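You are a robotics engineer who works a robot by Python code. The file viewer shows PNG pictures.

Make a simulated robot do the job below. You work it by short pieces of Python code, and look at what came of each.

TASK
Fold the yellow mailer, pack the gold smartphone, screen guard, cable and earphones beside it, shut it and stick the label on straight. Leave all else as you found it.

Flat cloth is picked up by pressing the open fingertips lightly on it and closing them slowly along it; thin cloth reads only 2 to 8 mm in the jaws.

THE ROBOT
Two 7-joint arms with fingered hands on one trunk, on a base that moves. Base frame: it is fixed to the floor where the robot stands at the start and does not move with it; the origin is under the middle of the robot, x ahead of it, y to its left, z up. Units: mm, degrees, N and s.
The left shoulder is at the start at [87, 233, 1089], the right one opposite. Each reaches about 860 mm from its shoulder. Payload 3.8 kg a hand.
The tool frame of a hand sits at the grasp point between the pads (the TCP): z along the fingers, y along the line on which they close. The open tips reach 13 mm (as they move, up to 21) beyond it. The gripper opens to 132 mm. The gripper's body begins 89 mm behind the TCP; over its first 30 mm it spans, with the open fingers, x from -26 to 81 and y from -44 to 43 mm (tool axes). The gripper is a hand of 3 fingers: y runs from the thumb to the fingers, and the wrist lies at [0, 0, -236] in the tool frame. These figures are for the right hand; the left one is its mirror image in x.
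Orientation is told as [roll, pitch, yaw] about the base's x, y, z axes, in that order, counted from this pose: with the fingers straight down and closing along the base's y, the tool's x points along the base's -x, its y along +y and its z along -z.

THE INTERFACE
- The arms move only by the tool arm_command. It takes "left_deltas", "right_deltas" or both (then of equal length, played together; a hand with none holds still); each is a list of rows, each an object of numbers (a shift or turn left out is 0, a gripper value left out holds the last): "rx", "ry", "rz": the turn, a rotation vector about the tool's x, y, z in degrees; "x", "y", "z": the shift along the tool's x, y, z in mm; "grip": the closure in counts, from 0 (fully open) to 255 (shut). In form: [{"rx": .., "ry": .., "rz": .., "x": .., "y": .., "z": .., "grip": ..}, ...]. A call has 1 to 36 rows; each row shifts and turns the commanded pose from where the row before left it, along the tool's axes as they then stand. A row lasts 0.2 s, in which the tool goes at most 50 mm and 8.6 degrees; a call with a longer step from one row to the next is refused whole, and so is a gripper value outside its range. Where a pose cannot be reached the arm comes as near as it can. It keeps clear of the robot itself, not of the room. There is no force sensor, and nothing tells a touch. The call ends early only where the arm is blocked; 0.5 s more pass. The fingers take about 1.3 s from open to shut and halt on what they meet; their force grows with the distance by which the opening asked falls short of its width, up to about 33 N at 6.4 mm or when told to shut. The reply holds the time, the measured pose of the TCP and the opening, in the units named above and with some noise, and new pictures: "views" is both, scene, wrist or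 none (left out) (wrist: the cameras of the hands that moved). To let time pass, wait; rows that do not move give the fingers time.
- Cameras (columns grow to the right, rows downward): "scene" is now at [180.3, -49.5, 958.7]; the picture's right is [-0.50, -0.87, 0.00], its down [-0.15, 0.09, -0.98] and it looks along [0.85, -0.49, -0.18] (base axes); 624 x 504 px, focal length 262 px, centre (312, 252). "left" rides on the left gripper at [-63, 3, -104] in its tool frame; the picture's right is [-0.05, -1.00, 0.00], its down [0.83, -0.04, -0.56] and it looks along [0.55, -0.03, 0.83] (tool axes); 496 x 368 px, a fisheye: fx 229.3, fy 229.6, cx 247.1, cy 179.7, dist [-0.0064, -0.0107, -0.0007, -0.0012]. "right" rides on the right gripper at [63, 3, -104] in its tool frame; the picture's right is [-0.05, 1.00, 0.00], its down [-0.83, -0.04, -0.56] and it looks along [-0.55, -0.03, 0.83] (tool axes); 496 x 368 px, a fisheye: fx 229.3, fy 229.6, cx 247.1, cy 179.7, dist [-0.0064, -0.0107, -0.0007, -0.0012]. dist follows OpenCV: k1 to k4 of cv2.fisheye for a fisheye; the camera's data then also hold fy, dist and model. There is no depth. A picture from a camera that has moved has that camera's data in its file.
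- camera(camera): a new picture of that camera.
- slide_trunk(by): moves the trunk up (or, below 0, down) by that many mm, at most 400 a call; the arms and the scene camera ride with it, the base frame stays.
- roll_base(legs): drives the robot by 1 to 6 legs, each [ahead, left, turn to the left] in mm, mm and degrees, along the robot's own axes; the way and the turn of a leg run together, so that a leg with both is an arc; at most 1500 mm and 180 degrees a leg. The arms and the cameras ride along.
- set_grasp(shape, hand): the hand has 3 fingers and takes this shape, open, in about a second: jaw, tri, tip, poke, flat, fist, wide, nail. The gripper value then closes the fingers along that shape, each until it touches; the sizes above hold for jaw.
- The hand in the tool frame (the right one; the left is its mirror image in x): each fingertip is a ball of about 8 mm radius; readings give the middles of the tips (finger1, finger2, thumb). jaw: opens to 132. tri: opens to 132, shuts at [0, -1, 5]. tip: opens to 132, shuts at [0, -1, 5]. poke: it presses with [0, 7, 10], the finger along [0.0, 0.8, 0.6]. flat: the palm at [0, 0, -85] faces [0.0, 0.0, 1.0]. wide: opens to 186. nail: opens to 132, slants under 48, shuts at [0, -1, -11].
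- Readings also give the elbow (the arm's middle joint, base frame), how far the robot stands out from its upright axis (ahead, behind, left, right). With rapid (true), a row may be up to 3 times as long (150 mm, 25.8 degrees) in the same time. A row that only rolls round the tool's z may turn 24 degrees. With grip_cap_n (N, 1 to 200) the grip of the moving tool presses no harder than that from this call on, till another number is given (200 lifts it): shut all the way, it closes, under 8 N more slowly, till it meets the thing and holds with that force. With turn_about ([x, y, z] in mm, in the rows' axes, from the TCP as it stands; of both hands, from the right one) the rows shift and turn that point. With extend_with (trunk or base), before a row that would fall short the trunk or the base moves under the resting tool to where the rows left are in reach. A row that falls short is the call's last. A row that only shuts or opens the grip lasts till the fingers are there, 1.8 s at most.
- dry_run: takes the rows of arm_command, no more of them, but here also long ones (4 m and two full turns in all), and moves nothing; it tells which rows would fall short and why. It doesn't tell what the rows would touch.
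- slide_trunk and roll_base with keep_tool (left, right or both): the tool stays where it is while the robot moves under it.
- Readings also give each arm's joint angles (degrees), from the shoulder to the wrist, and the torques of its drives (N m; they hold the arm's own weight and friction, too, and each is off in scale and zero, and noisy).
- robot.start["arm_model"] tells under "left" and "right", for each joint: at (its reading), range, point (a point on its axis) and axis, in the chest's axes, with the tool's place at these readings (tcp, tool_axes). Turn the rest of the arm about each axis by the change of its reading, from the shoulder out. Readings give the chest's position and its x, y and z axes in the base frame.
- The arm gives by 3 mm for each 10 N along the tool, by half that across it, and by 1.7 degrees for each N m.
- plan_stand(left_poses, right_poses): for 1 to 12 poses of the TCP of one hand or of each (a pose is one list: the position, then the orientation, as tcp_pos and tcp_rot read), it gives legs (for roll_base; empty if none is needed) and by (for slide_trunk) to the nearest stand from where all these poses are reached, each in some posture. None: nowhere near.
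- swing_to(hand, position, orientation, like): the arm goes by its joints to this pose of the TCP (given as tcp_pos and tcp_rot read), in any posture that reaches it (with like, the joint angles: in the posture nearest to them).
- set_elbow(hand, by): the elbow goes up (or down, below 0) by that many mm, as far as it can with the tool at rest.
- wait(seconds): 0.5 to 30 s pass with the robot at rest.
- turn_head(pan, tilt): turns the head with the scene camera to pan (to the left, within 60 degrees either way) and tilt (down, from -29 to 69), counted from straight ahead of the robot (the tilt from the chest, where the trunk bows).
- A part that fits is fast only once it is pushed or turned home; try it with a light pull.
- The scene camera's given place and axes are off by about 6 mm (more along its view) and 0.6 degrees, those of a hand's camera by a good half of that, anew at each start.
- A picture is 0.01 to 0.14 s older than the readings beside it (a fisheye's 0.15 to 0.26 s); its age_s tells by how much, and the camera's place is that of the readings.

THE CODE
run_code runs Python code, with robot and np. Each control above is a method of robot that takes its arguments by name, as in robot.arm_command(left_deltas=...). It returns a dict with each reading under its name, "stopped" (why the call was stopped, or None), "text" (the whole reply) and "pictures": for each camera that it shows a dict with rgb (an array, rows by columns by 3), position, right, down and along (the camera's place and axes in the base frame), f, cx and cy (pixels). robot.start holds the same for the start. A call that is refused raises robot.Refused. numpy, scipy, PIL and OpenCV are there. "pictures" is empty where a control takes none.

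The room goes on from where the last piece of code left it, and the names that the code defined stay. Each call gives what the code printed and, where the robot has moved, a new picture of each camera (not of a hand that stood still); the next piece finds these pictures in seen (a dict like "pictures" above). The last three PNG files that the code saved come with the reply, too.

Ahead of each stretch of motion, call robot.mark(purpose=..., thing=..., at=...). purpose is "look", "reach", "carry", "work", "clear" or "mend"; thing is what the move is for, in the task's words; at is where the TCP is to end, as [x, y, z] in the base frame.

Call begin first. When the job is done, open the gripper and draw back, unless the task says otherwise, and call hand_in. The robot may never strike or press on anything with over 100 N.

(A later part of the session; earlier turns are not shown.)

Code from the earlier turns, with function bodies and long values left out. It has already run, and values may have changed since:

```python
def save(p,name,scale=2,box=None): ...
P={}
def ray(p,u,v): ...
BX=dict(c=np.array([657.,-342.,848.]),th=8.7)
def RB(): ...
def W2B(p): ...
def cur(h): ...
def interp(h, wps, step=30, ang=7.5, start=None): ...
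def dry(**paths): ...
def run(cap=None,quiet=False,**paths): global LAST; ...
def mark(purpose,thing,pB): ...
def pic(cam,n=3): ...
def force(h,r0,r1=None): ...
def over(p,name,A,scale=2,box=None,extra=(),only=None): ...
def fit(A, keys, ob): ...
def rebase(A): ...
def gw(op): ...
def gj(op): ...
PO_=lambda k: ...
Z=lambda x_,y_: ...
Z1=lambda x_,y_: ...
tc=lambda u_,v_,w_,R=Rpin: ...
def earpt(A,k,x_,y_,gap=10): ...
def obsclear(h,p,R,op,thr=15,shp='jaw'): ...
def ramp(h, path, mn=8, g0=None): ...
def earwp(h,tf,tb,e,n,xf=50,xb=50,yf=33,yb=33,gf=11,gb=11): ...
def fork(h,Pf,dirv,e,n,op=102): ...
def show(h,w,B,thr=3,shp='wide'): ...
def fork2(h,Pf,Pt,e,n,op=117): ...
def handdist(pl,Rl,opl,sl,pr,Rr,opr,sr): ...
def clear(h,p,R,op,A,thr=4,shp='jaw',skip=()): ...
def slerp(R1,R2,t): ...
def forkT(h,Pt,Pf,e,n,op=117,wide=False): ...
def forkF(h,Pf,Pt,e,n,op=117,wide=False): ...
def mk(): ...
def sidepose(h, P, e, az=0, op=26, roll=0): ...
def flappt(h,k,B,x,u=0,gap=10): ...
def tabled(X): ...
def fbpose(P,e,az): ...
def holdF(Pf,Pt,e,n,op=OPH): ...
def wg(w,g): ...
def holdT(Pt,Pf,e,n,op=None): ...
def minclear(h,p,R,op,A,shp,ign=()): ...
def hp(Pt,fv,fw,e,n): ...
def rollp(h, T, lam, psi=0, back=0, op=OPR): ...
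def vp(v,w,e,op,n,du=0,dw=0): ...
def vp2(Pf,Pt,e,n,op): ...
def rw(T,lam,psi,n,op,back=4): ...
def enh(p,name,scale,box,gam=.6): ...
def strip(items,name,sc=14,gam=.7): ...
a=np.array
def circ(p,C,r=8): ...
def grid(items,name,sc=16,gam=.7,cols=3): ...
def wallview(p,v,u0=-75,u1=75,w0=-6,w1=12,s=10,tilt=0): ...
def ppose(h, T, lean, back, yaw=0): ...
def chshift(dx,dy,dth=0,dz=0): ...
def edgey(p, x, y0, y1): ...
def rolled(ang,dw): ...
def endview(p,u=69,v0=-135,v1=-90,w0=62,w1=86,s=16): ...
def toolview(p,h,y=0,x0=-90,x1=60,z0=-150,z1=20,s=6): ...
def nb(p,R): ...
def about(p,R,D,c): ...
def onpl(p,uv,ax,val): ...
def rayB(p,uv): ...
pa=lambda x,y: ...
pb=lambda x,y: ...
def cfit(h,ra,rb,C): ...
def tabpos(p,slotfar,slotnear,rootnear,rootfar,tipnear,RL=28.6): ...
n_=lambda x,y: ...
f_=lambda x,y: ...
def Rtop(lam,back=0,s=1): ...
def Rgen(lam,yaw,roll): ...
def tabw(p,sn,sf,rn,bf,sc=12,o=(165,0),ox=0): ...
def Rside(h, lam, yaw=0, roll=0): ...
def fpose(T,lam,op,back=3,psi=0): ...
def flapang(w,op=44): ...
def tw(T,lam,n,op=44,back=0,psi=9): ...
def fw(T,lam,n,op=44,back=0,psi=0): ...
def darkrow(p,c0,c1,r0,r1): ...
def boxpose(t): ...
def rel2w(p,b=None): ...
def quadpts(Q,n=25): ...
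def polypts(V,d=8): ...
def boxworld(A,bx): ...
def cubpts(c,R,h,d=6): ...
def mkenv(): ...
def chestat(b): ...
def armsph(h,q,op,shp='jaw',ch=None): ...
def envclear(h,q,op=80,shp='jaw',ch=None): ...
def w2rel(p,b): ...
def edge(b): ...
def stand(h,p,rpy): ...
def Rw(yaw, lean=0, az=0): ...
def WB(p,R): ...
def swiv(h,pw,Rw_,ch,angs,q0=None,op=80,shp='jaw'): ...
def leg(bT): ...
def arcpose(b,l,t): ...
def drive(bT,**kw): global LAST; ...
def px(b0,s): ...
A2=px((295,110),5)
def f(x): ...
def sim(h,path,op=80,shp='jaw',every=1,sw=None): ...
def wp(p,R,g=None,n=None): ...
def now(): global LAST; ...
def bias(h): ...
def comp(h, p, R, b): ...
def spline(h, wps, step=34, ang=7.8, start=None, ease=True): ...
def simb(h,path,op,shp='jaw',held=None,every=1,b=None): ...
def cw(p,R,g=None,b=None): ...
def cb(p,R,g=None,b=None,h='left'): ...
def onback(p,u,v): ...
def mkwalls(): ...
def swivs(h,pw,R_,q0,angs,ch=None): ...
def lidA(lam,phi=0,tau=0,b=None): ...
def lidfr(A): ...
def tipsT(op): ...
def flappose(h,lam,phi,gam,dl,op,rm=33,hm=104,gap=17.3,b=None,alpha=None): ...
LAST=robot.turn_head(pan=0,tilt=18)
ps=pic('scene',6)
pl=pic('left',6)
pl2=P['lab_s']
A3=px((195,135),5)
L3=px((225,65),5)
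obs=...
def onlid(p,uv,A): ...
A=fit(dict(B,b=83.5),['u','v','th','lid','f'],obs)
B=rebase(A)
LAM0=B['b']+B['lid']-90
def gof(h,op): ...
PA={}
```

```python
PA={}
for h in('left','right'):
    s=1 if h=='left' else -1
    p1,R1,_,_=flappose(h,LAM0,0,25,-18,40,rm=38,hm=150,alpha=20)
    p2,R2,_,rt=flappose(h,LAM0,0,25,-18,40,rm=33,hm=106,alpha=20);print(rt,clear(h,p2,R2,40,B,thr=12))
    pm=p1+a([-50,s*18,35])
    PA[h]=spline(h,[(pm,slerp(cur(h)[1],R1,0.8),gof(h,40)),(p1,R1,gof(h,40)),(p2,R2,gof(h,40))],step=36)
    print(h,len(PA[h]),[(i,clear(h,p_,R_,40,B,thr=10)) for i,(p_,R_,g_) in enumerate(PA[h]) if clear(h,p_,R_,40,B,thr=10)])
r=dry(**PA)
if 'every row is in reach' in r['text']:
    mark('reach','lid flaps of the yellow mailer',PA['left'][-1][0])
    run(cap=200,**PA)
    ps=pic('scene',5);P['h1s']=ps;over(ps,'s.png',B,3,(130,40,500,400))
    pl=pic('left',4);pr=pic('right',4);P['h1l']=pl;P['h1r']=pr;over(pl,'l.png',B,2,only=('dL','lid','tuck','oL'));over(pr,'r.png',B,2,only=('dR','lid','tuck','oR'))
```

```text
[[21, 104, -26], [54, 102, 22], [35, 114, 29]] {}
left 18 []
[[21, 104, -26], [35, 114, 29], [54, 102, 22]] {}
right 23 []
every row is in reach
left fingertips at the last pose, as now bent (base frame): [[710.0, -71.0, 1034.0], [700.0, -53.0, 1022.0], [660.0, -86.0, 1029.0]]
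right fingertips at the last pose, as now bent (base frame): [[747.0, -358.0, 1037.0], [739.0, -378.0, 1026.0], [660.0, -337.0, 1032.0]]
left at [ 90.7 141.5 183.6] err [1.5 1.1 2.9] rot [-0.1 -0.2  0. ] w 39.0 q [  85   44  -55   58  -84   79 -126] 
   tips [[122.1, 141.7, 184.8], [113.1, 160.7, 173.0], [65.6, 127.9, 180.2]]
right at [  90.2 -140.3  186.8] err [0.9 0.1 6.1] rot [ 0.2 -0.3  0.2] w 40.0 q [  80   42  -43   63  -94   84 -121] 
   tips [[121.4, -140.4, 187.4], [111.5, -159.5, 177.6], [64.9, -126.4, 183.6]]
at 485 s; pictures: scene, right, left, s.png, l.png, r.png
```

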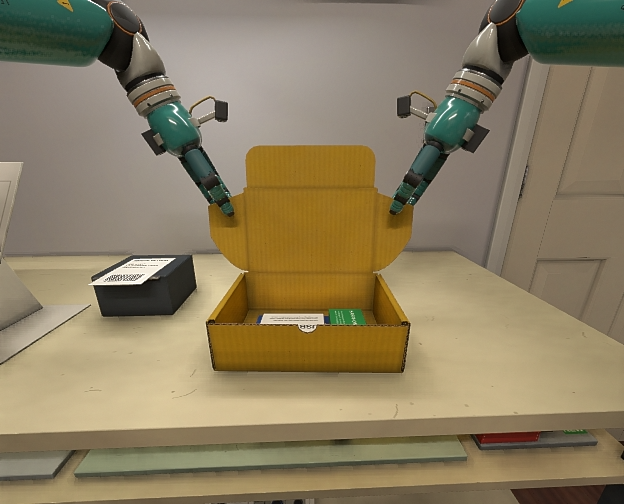

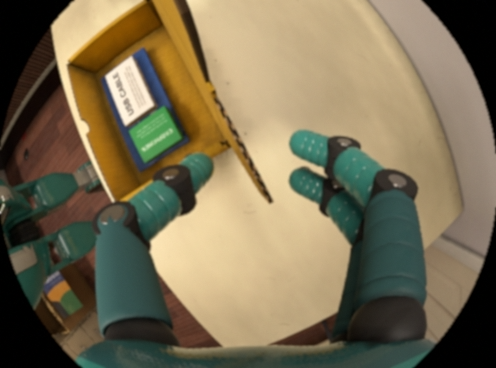

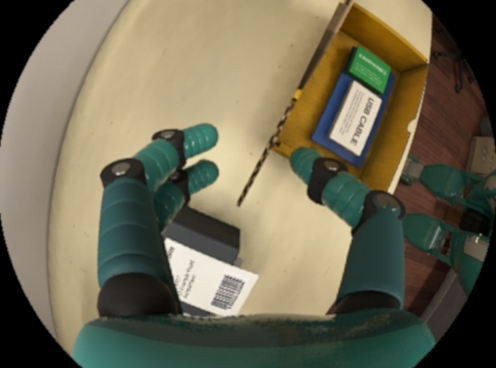

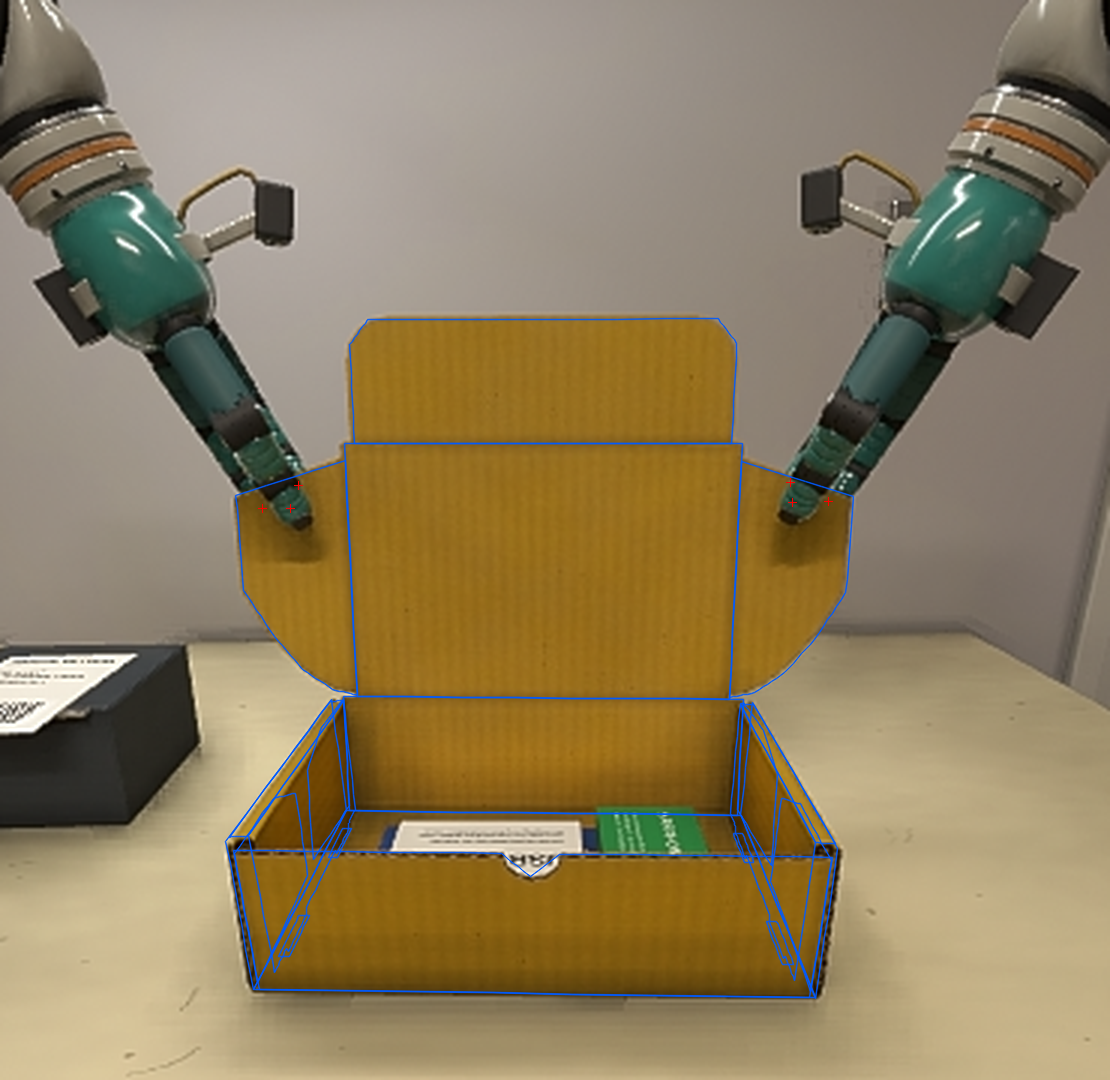

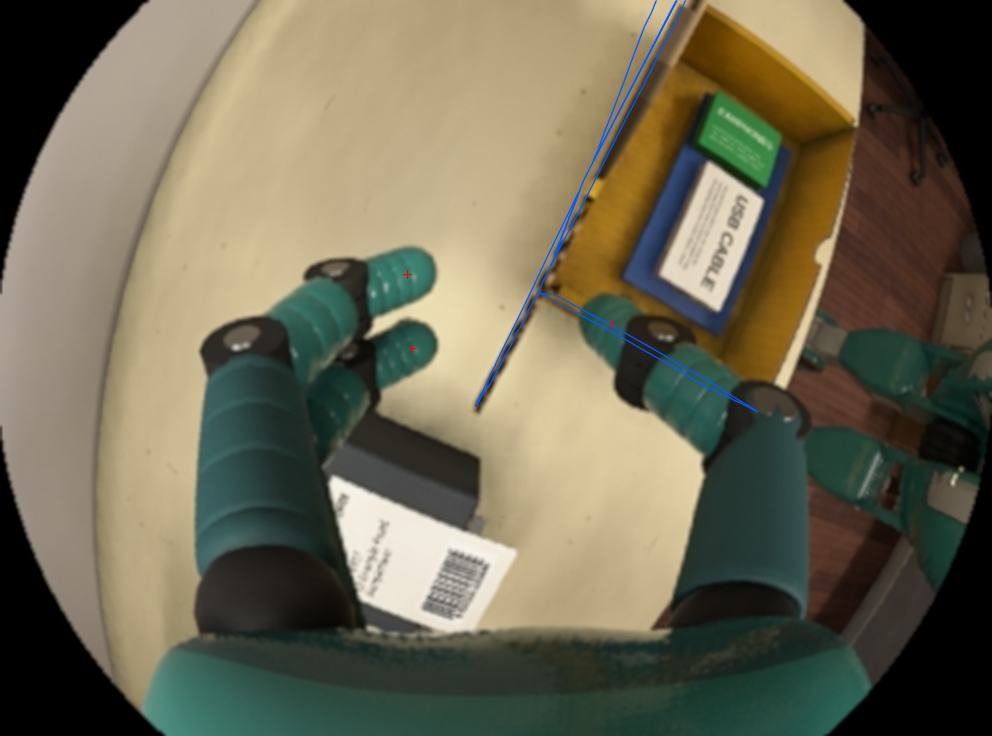

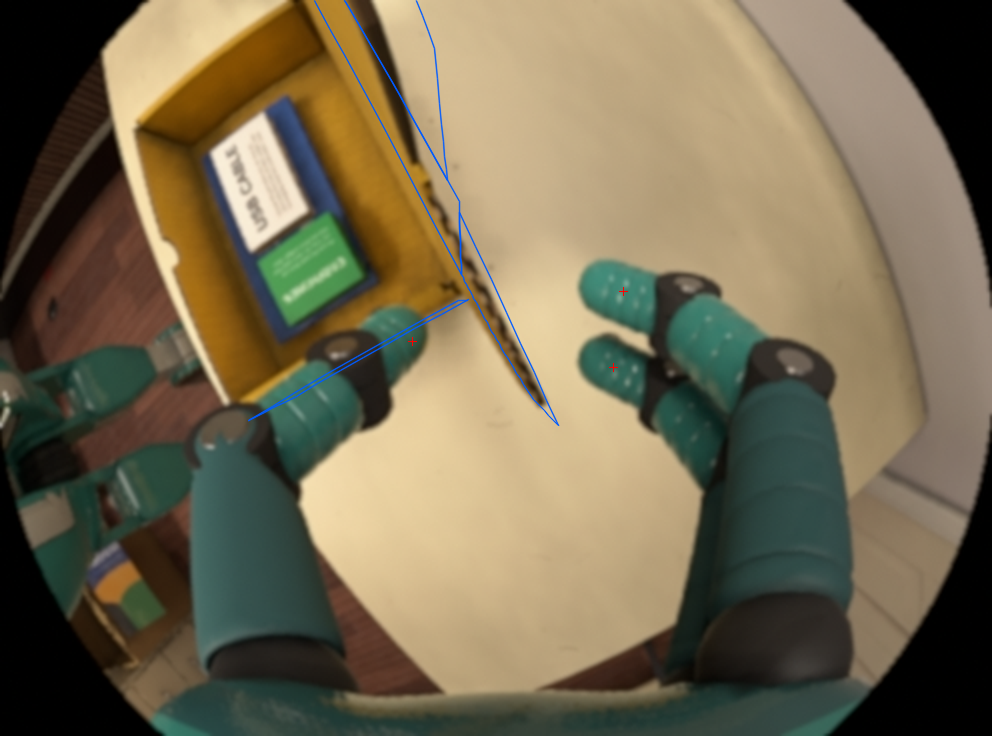

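```python
BI={h:bias(h) for h in('left','right')}
def fpath(seq,op=14,**kw):
    out={}
    for h in('left','right'):
        w=[]
        for e in seq:
            lam,phi,gam,dl=e[:4];p,R,_,_=flappose(h,lam,phi,gam,dl,op,b=e[4] if len(e)>4 else None,**kw);w.append(cb(p,R,gof(h,op),BI[h],h))
        out[h]=w
    return out
L0=LAM0+0.6
W=fpath([(L0,0,25,-18)]+[(L0+2*p/100,p,np.interp(p,[0,25,50,75,100],[25,31,32,30,24]),np.interp(p,[0,100],[-18,24])) for p in(10,25,40,55,70,85,100)],hm=102)
PF={h:interp(h,[W[h][0]+(3,)])+[W[h][0]] for h in W}
for h in W: PF[h]+=spline(h,W[h][1:],start=W[h][0],ang=7)
W2=fpath([(5,100,22,26,84),(15,100,19,28,85),(25,100,17,30,86),(35,100,15,32,87),(43,100,13,34,88),(50,100,12,35,88)],hm=102)
PG={h:spline(h,W2[h],start=PF[h][-1],ang=5,step=16) for h in W}
print([len(v) for v in PF.values()],[len(v) for v in PG.values()])
r=dry(left=PF['left']+PG['left'],right=PF['right']+PG['right'])
for h in W: simb(h,PF[h]+PG[h],14,every=6)
```

```text
[17, 17] [10, 10]
every row is in reach
left fingertips at the last pose, as now bent (base frame): [[582.0, -92.0, 952.0], [570.0, -106.0, 937.0], [569.0, -137.0, 987.0]]
right fingertips at the last pose, as now bent (base frame): [[601.0, -349.0, 952.0], [586.0, -337.0, 937.0], [582.0, -306.0, 987.0]]
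0 [ 683  -73 1032] [  85   44  -55   59  -84   78 -121] 0.0 el [ 351  118 1192] {'card': (154, 'fore'), 'disp': (118, 'fbtip'), 'box': (2, 'fbtip'), 'wall': (260, 'fcL2')} 
6 [ 673  -78 1029] [ 83  47 -56  66 -85  75 -89] 0.0 el [ 342  135 1188] {'card': (156, 'fore'), 'disp': (113, 'fbL1'), 'box': (-3, 'fbL0'), 'wall': (268, 'cam')} 
12 [ 652  -95 1030] [ 82  52 -58  84 -95  70 -30] 0.0 el [ 328  156 1190] {'card': (184, 'fore'), 'disp': (124, 'fbL1'), 'box': (11, 'fctip'), 'wall': (296, 'cam')} 
18 [ 632 -112 1023] [  76   56  -57   99 -107   63    5] 0.0 el [ 308  180 1174] {'card': (194, 'cam'), 'disp': (128, 'fcL1'), 'box': (35, 'thtip'), 'wall': (343, 'cam')} 
24 [ 577 -115  981] [  47   62  -50  122 -156   39   16] 0.0 el [ 216  233 1081] {'card': (189, 'cam'), 'disp': (106, 'fcL2'), 'box': (28, 'fbL1'), 'wall': (336, 'upper')} 
26 [ 569 -116  967] [  31   53  -37  122 -161   36    0] 0.0 el [ 173  214 1007] {'card': (189, 'cam'), 'disp': (103, 'fcL2'), 'box': (12, 'fbL1'), 'wall': (350, 'upper')} 
0 [ 701 -352 1034] [  80   42  -43   63  -95   84 -116] 0.0 el [ 414 -600 1166] {'card': (520, 'thL1'), 'disp': (371, 'thtip'), 'box': (2, 'fbtip'), 'wall': (281, 'fcL2')} 
6 [ 692 -349 1029] [ 77  44 -42  70 -96  82 -84] 0.0 el [ 407 -614 1155] {'card': (508, 'thL2'), 'disp': (363, 'thtip'), 'box': (-3, 'fbL0'), 'wall': (287, 'cam')} 
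12 [ 669 -335 1030] [  73   46  -42   86 -107   81  -28] 0.0 el [ 399 -628 1141] {'card': (484, 'thL2'), 'disp': (347, 'thL1'), 'box': (11, 'fctip'), 'wall': (318, 'cam')} 
18 [ 647 -321 1023] [  66   47  -39  100 -118   77    3] 0.0 el [ 383 -648 1110] {'card': (478, 'thL2'), 'disp': (334, 'thtip'), 'box': (35, 'thtip'), 'wall': (357, 'thtip')} 
24 [ 591 -325  981] [  37   52  -37  124 -154   49    4] 0.0 el [ 284 -715 1020] {'card': (479, 'thL1'), 'disp': (332, 'thtip'), 'box': (28, 'fbL1'), 'wall': (411, 'fctip')} 
26 [ 584 -326  967] [  26   45  -31  123 -161   42   -7] 0.0 el [ 241 -702  969] {'card': (479, 'thL1'), 'disp': (331, 'thtip'), 'box': (12, 'fbL1'), 'wall': (417, 'fctip')}
at 485 s; pictures: scene
```

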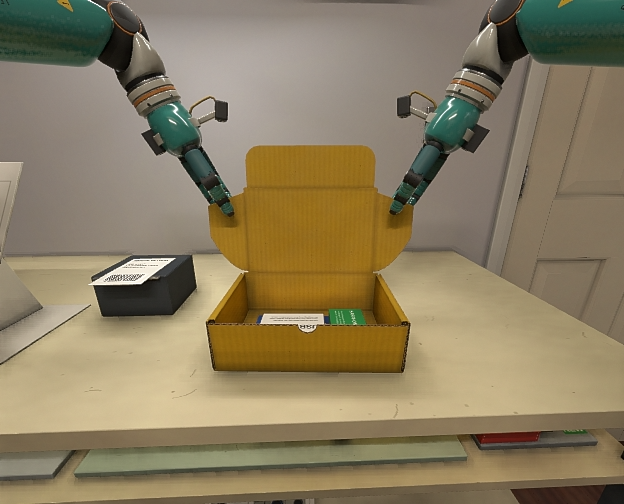

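```python
mark('work','fold the lid flaps of the yellow mailer',PF['left'][-1][0])
run(left=PF['left'][:10],right=PF['right'][:10])
def look(tag,A,box=(130,40,500,400),sc=3):
    global ps,pl,pr
    ps=pic('scene',4);pl=pic('left',3);pr=pic('right',3);P[tag+'s']=ps;P[tag+'l']=pl;P[tag+'r']=pr
    over(ps,'s.png',A,sc,box,only=('dL','dR','lid','tuck','f','oL','oR'));save(pl,'l.png',2);save(pr,'r.png',2)
look('h2',lidA(L0+1,46))
```

```text
left at [ 68.2 131.4 179.9] err [1.  1.6 2.1] rot [ 0.1 -0.3  0. ] w 14.4 q [ 82  51 -57  76 -89  72 -60] 
   tips [[83.9, 141.4, 174.6], [61.8, 144.6, 167.2], [64.8, 115.5, 182.3]]
right at [  67.6 -132.6  181.5] err [-0.2 -1.6  6.9] rot [-0.2 -0.7  0.2] w 13.6 q [  74   46  -41   79 -101   81  -56] 
   tips [[83.8, -142.5, 176.1], [61.6, -146.8, 166.6], [65.8, -117.5, 183.7]]
at 487 s; pictures: scene, right, left, s.png, l.png, r.png
```

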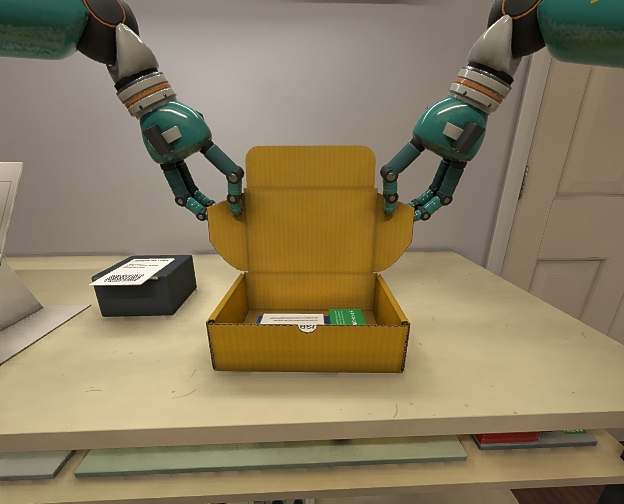

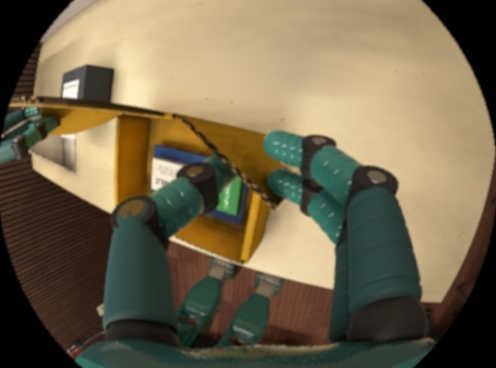

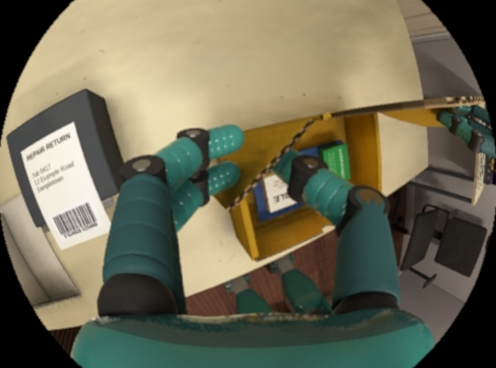

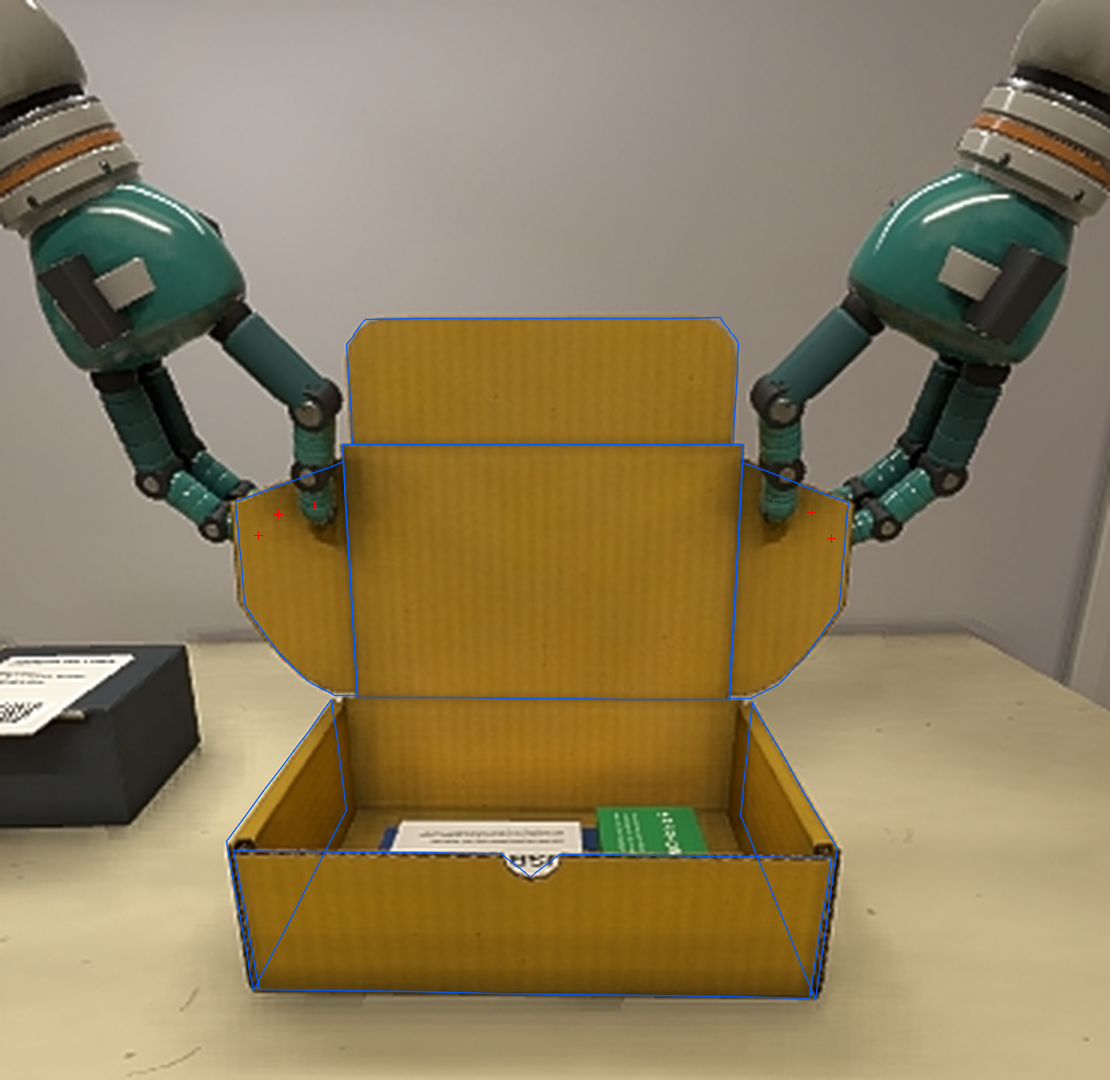

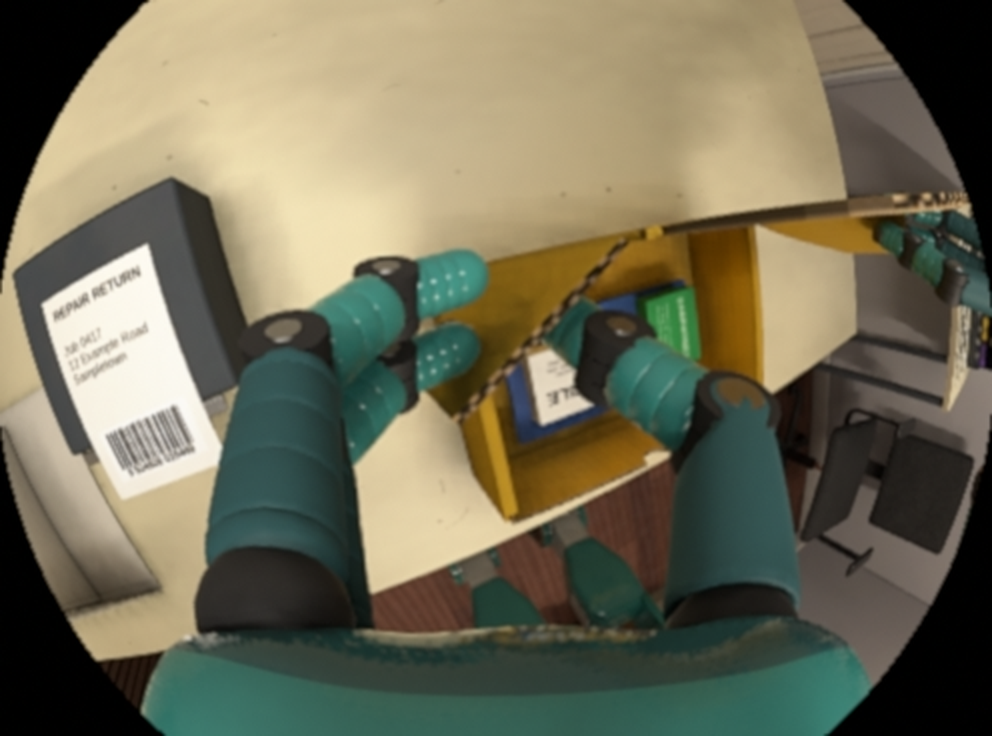

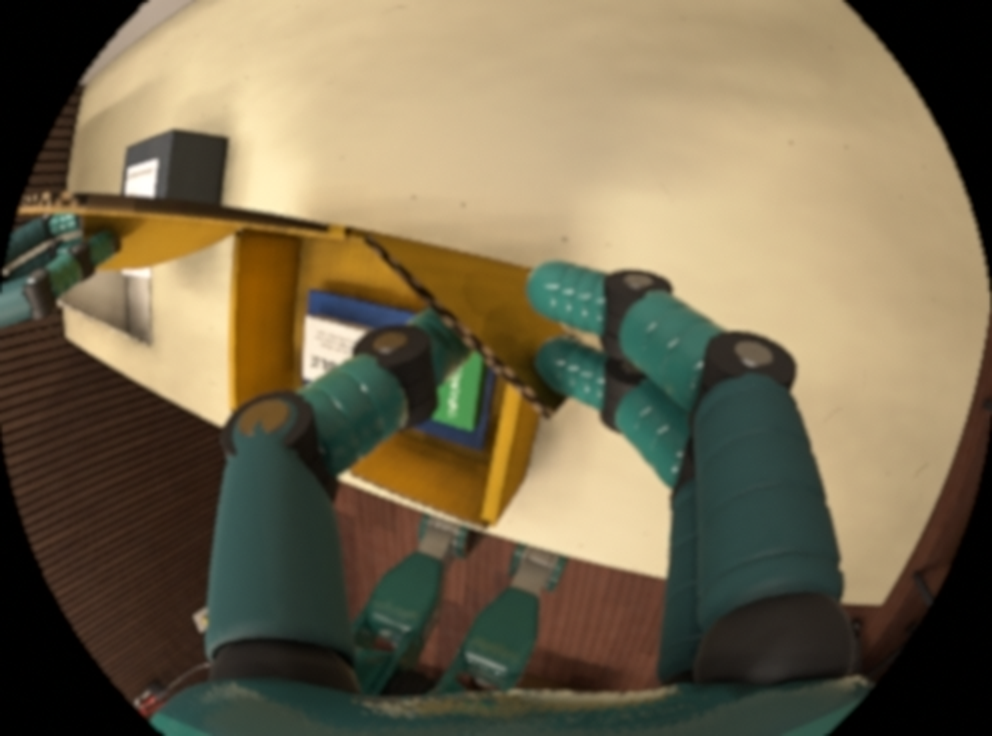

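```python
run(left=PF['left'][10:],right=PF['right'][10:])
look('h3',lidA(L0+2,100))
```

```text
left at [ 54.8 104.5 178.2] err [1.1 0.5 1.6] rot [-0.1 -0.4 -0.2] w 14.4 q [ 83  51 -60  87 -99  69   0] 
   tips [[58.6, 120.5, 167.9], [39.9, 106.4, 166.0], [63.3, 92.7, 184.3]]
right at [  54.4 -106.   181.8] err [ 0.1 -0.8  8.4] rot [ 0.  -0.5 -0.2] w 13.1 q [  72   43  -41   89 -112   83    1] 
   tips [[58.5, -122.2, 171.2], [38.6, -107.2, 166.9], [65.3, -93.4, 185.1]]
at 489 s; pictures: scene, right, left, s.png, l.png, r.png
```

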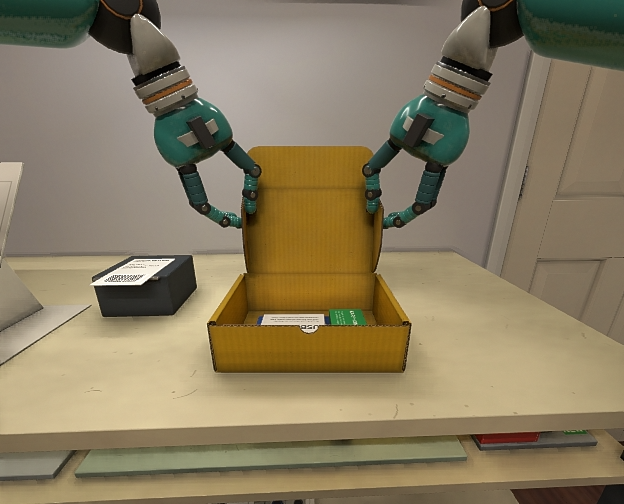

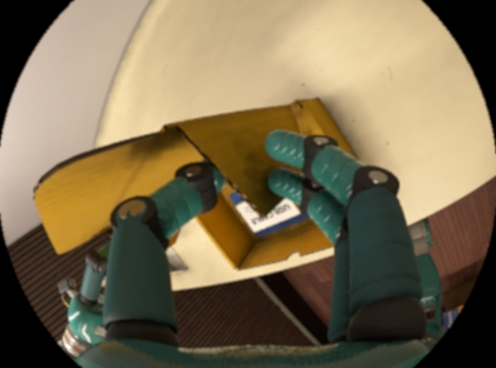

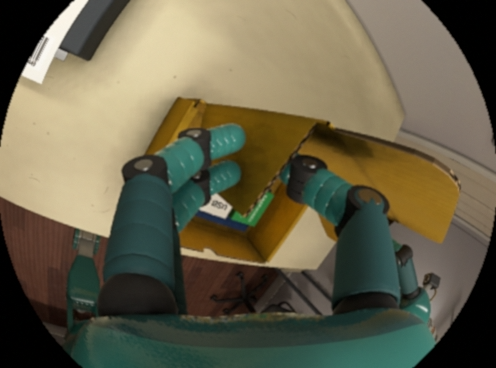

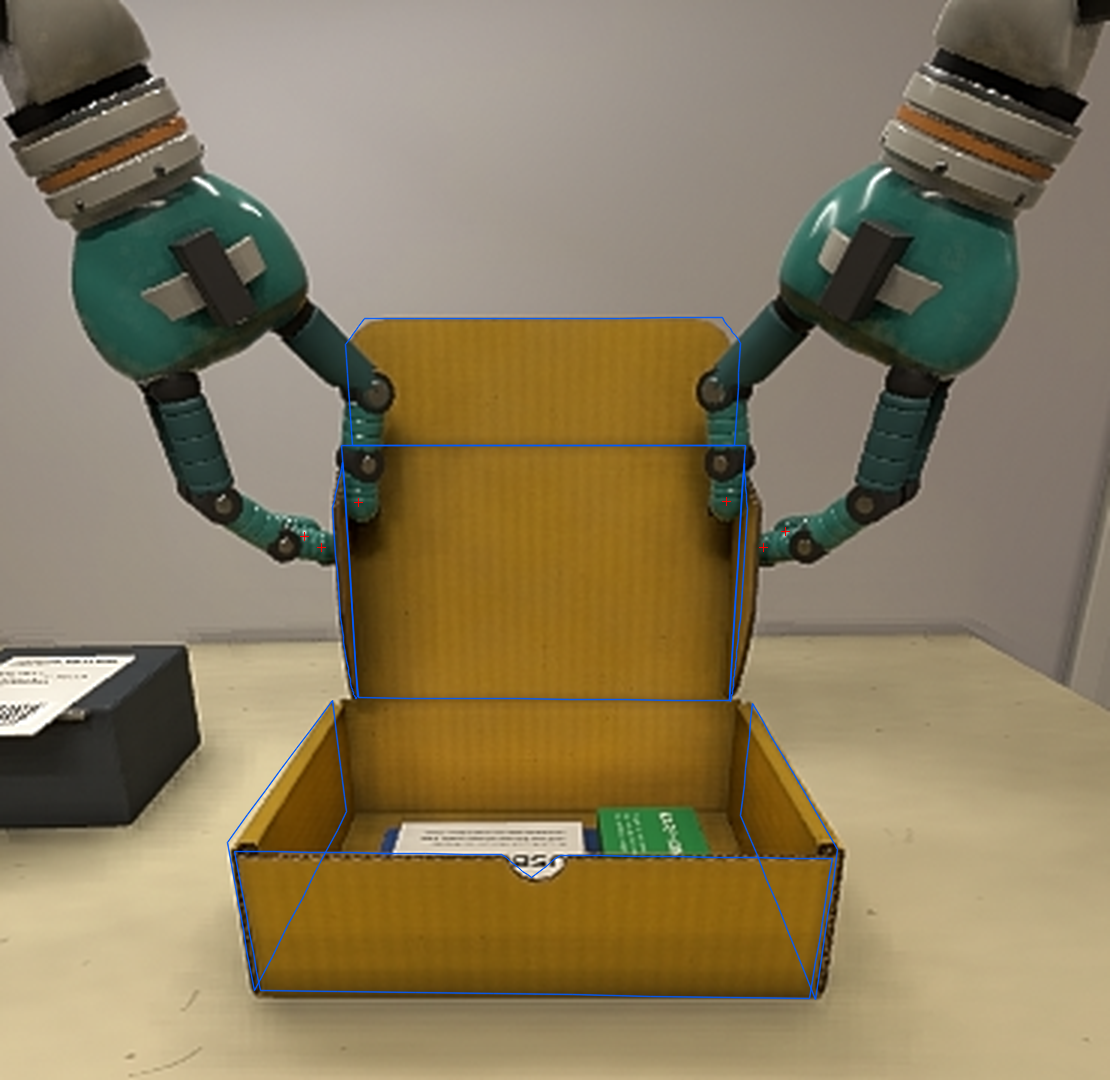

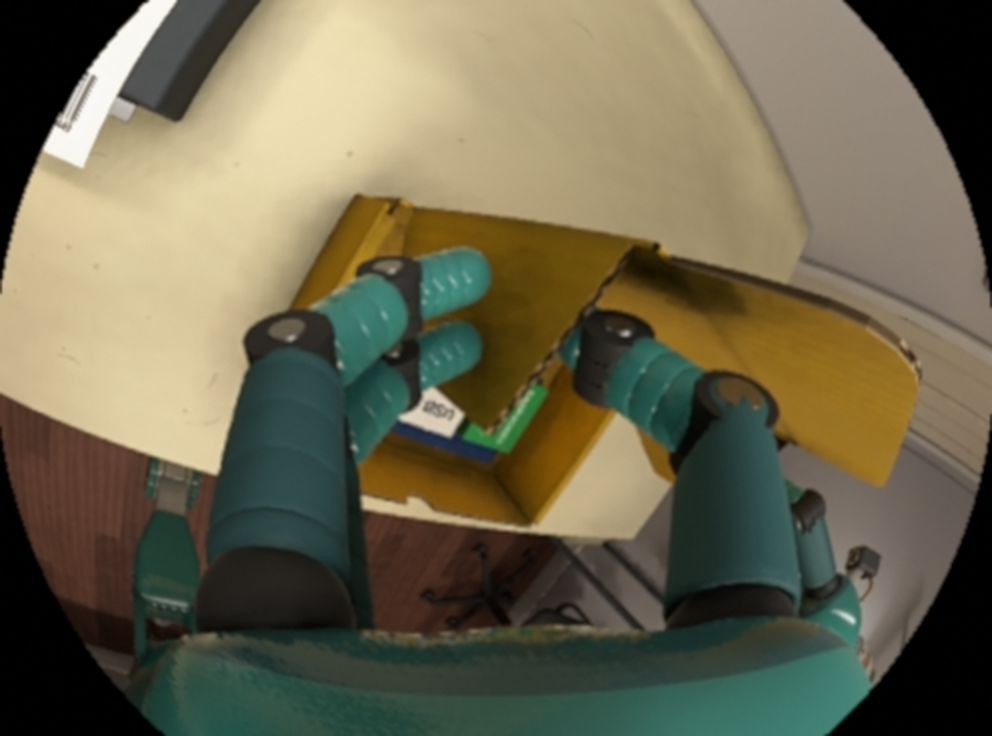

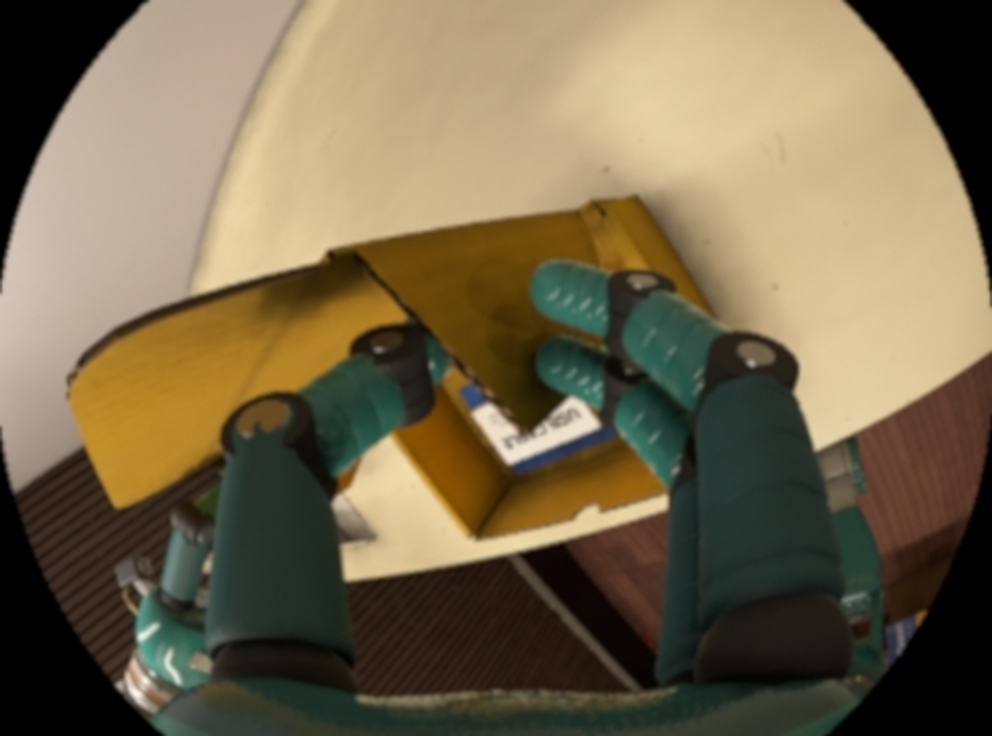

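```python
for h in PG: PG[h]=[(p_+a([0,-1 if h=='left' else 0.8,0 if h=='left' else -2])*min(1,(i+1)/2),R_,g_) for i,(p_,R_,g_) in enumerate(PG[h])]
r0=LAST
mark('work','shut the lid of the yellow mailer',PG['left'][-1][0])
run(left=PG['left'][:6],right=PG['right'][:6]);print(force('left',r0),force('right',r0))
look('h4',lidA(29,99,b=86))
```

```text
left at [ -3.5 104.1 148.6] err [0.4 0.8 3.1] rot [ 0.2 -0.3  0. ] w 14.1 q [  61   63  -57  119 -139   46   17] 
   tips [[7.6, 117.8, 141.5], [-10.8, 105.8, 130.7], [2.3, 91.5, 158.2]]
right at [  -2.5 -105.5  147.1] err [ 0.9 -0.9  6.8] rot [-0.  -0.5 -0.3] w 12.8 q [  48   53  -39  120 -142   59    8] 
   tips [[8.3, -119.8, 138.6], [-9.4, -106.4, 126.5], [3.8, -92.4, 156.0]]
[ 3.6 -5.4  0.7] [ 1.3 -0.5  1.2]
at 491 s; pictures: scene, right, left, s.png, l.png, r.png
```

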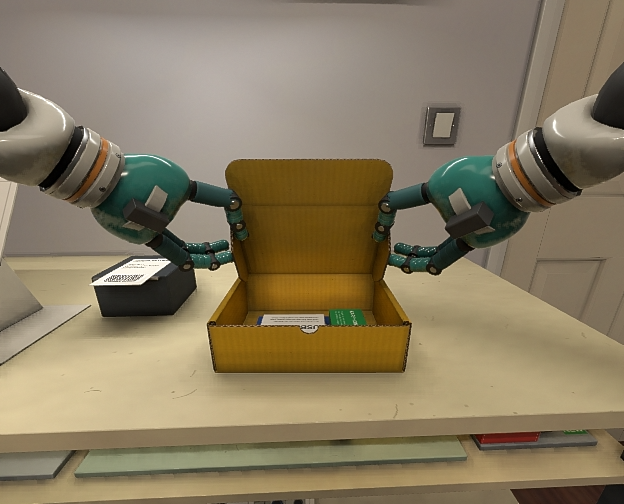

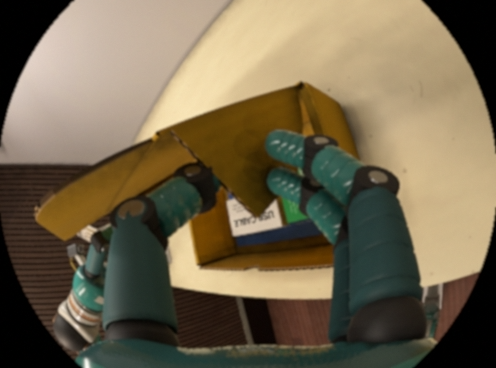

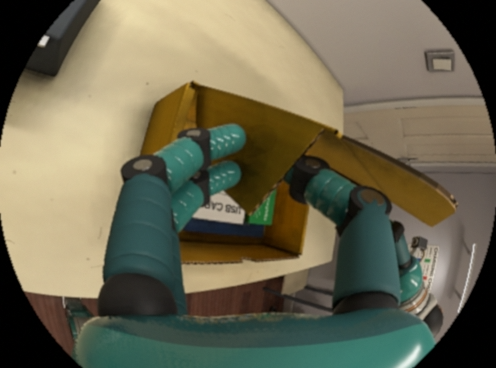

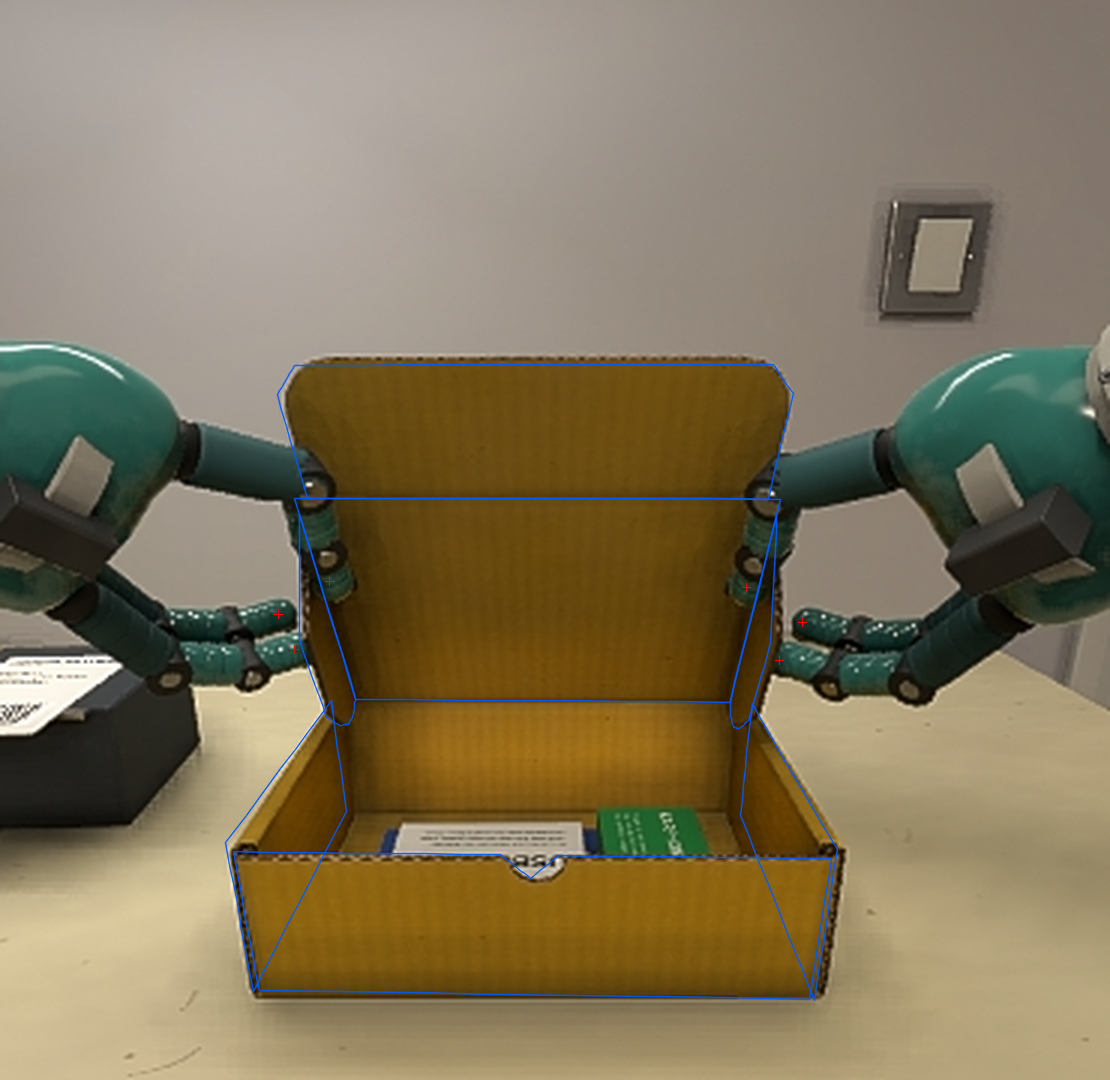

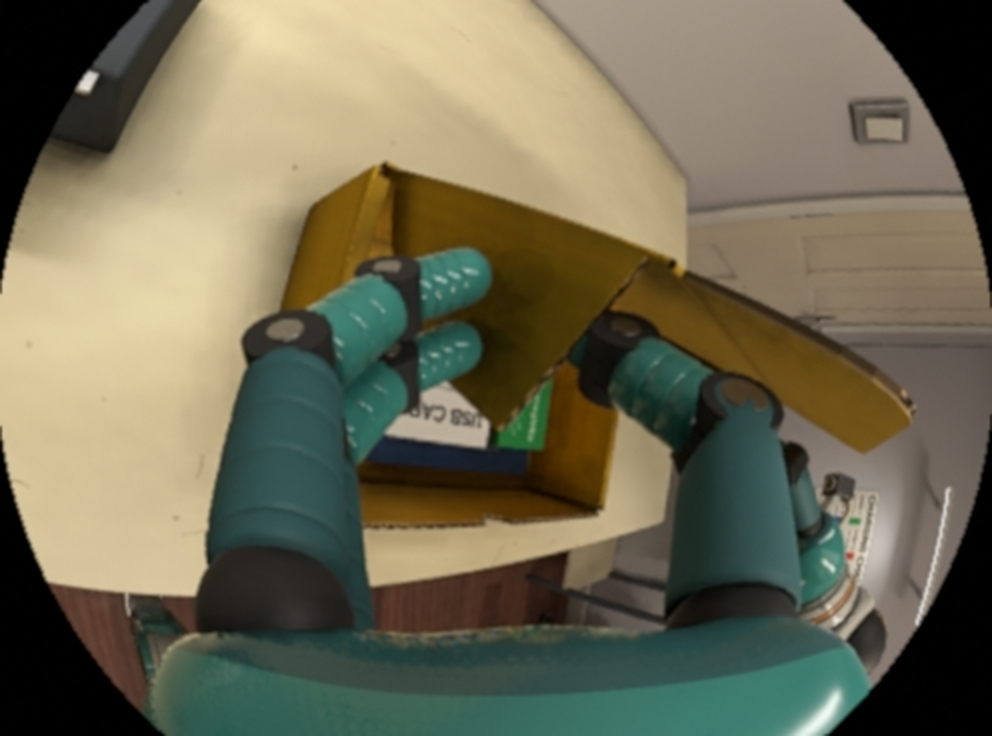

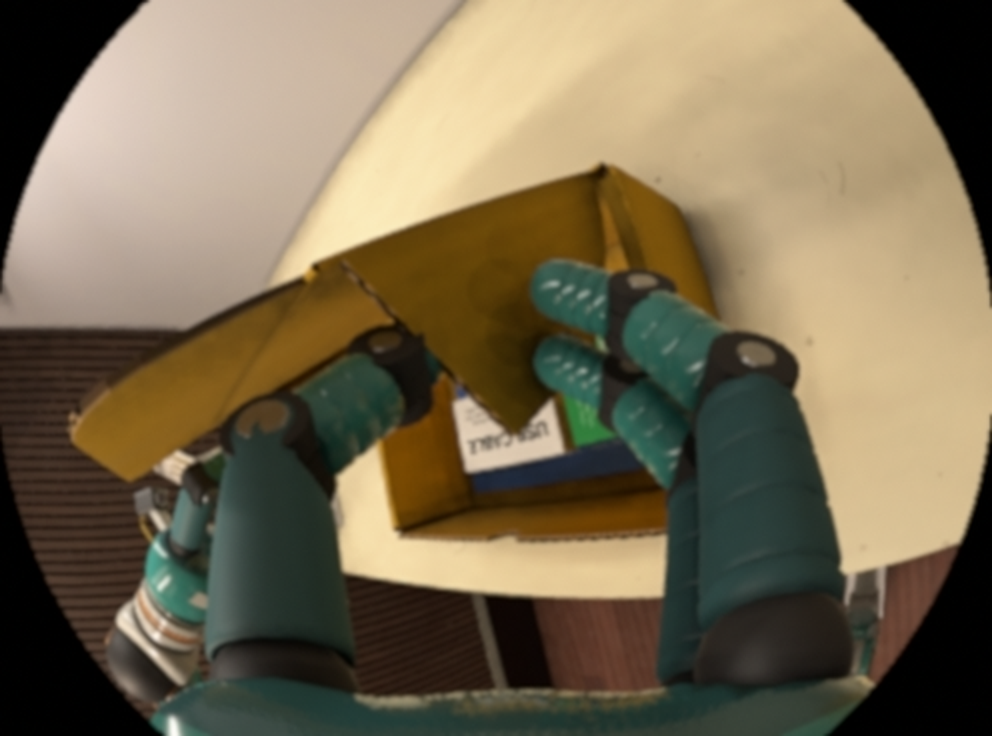

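```python
import inspect
mark('work','mailer lid flaps',PG['right'][-1][0])
r=run(left=PG['left'][6:],right=PG['right'][6:])
look('g5',lidA(50,99,b=88))
```

```text
left at [-25.1 101.6 117. ] err [ 1.5 -1.7  2.6] rot [ 0.4 -0.3 -0.3] w 14.2 q [  34   55  -41  122 -164   35    5] 
   tips [[-13.9, 113.2, 115.8], [-24.5, 102.9, 96.0], [-24.8, 88.0, 127.7]]
right at [ -24.1 -105.7  114.7] err [ 1.9 -0.9  5.5] rot [ 0.  -0.2 -0.4] w 12.8 q [  28   47  -34  124 -164   42   -2] 
   tips [[-10.1, -118.8, 109.8], [-24.4, -106.4, 92.9], [-23.2, -91.0, 125.7]]
at 492 s; pictures: scene, right, left, s.png, l.png, r.png
```

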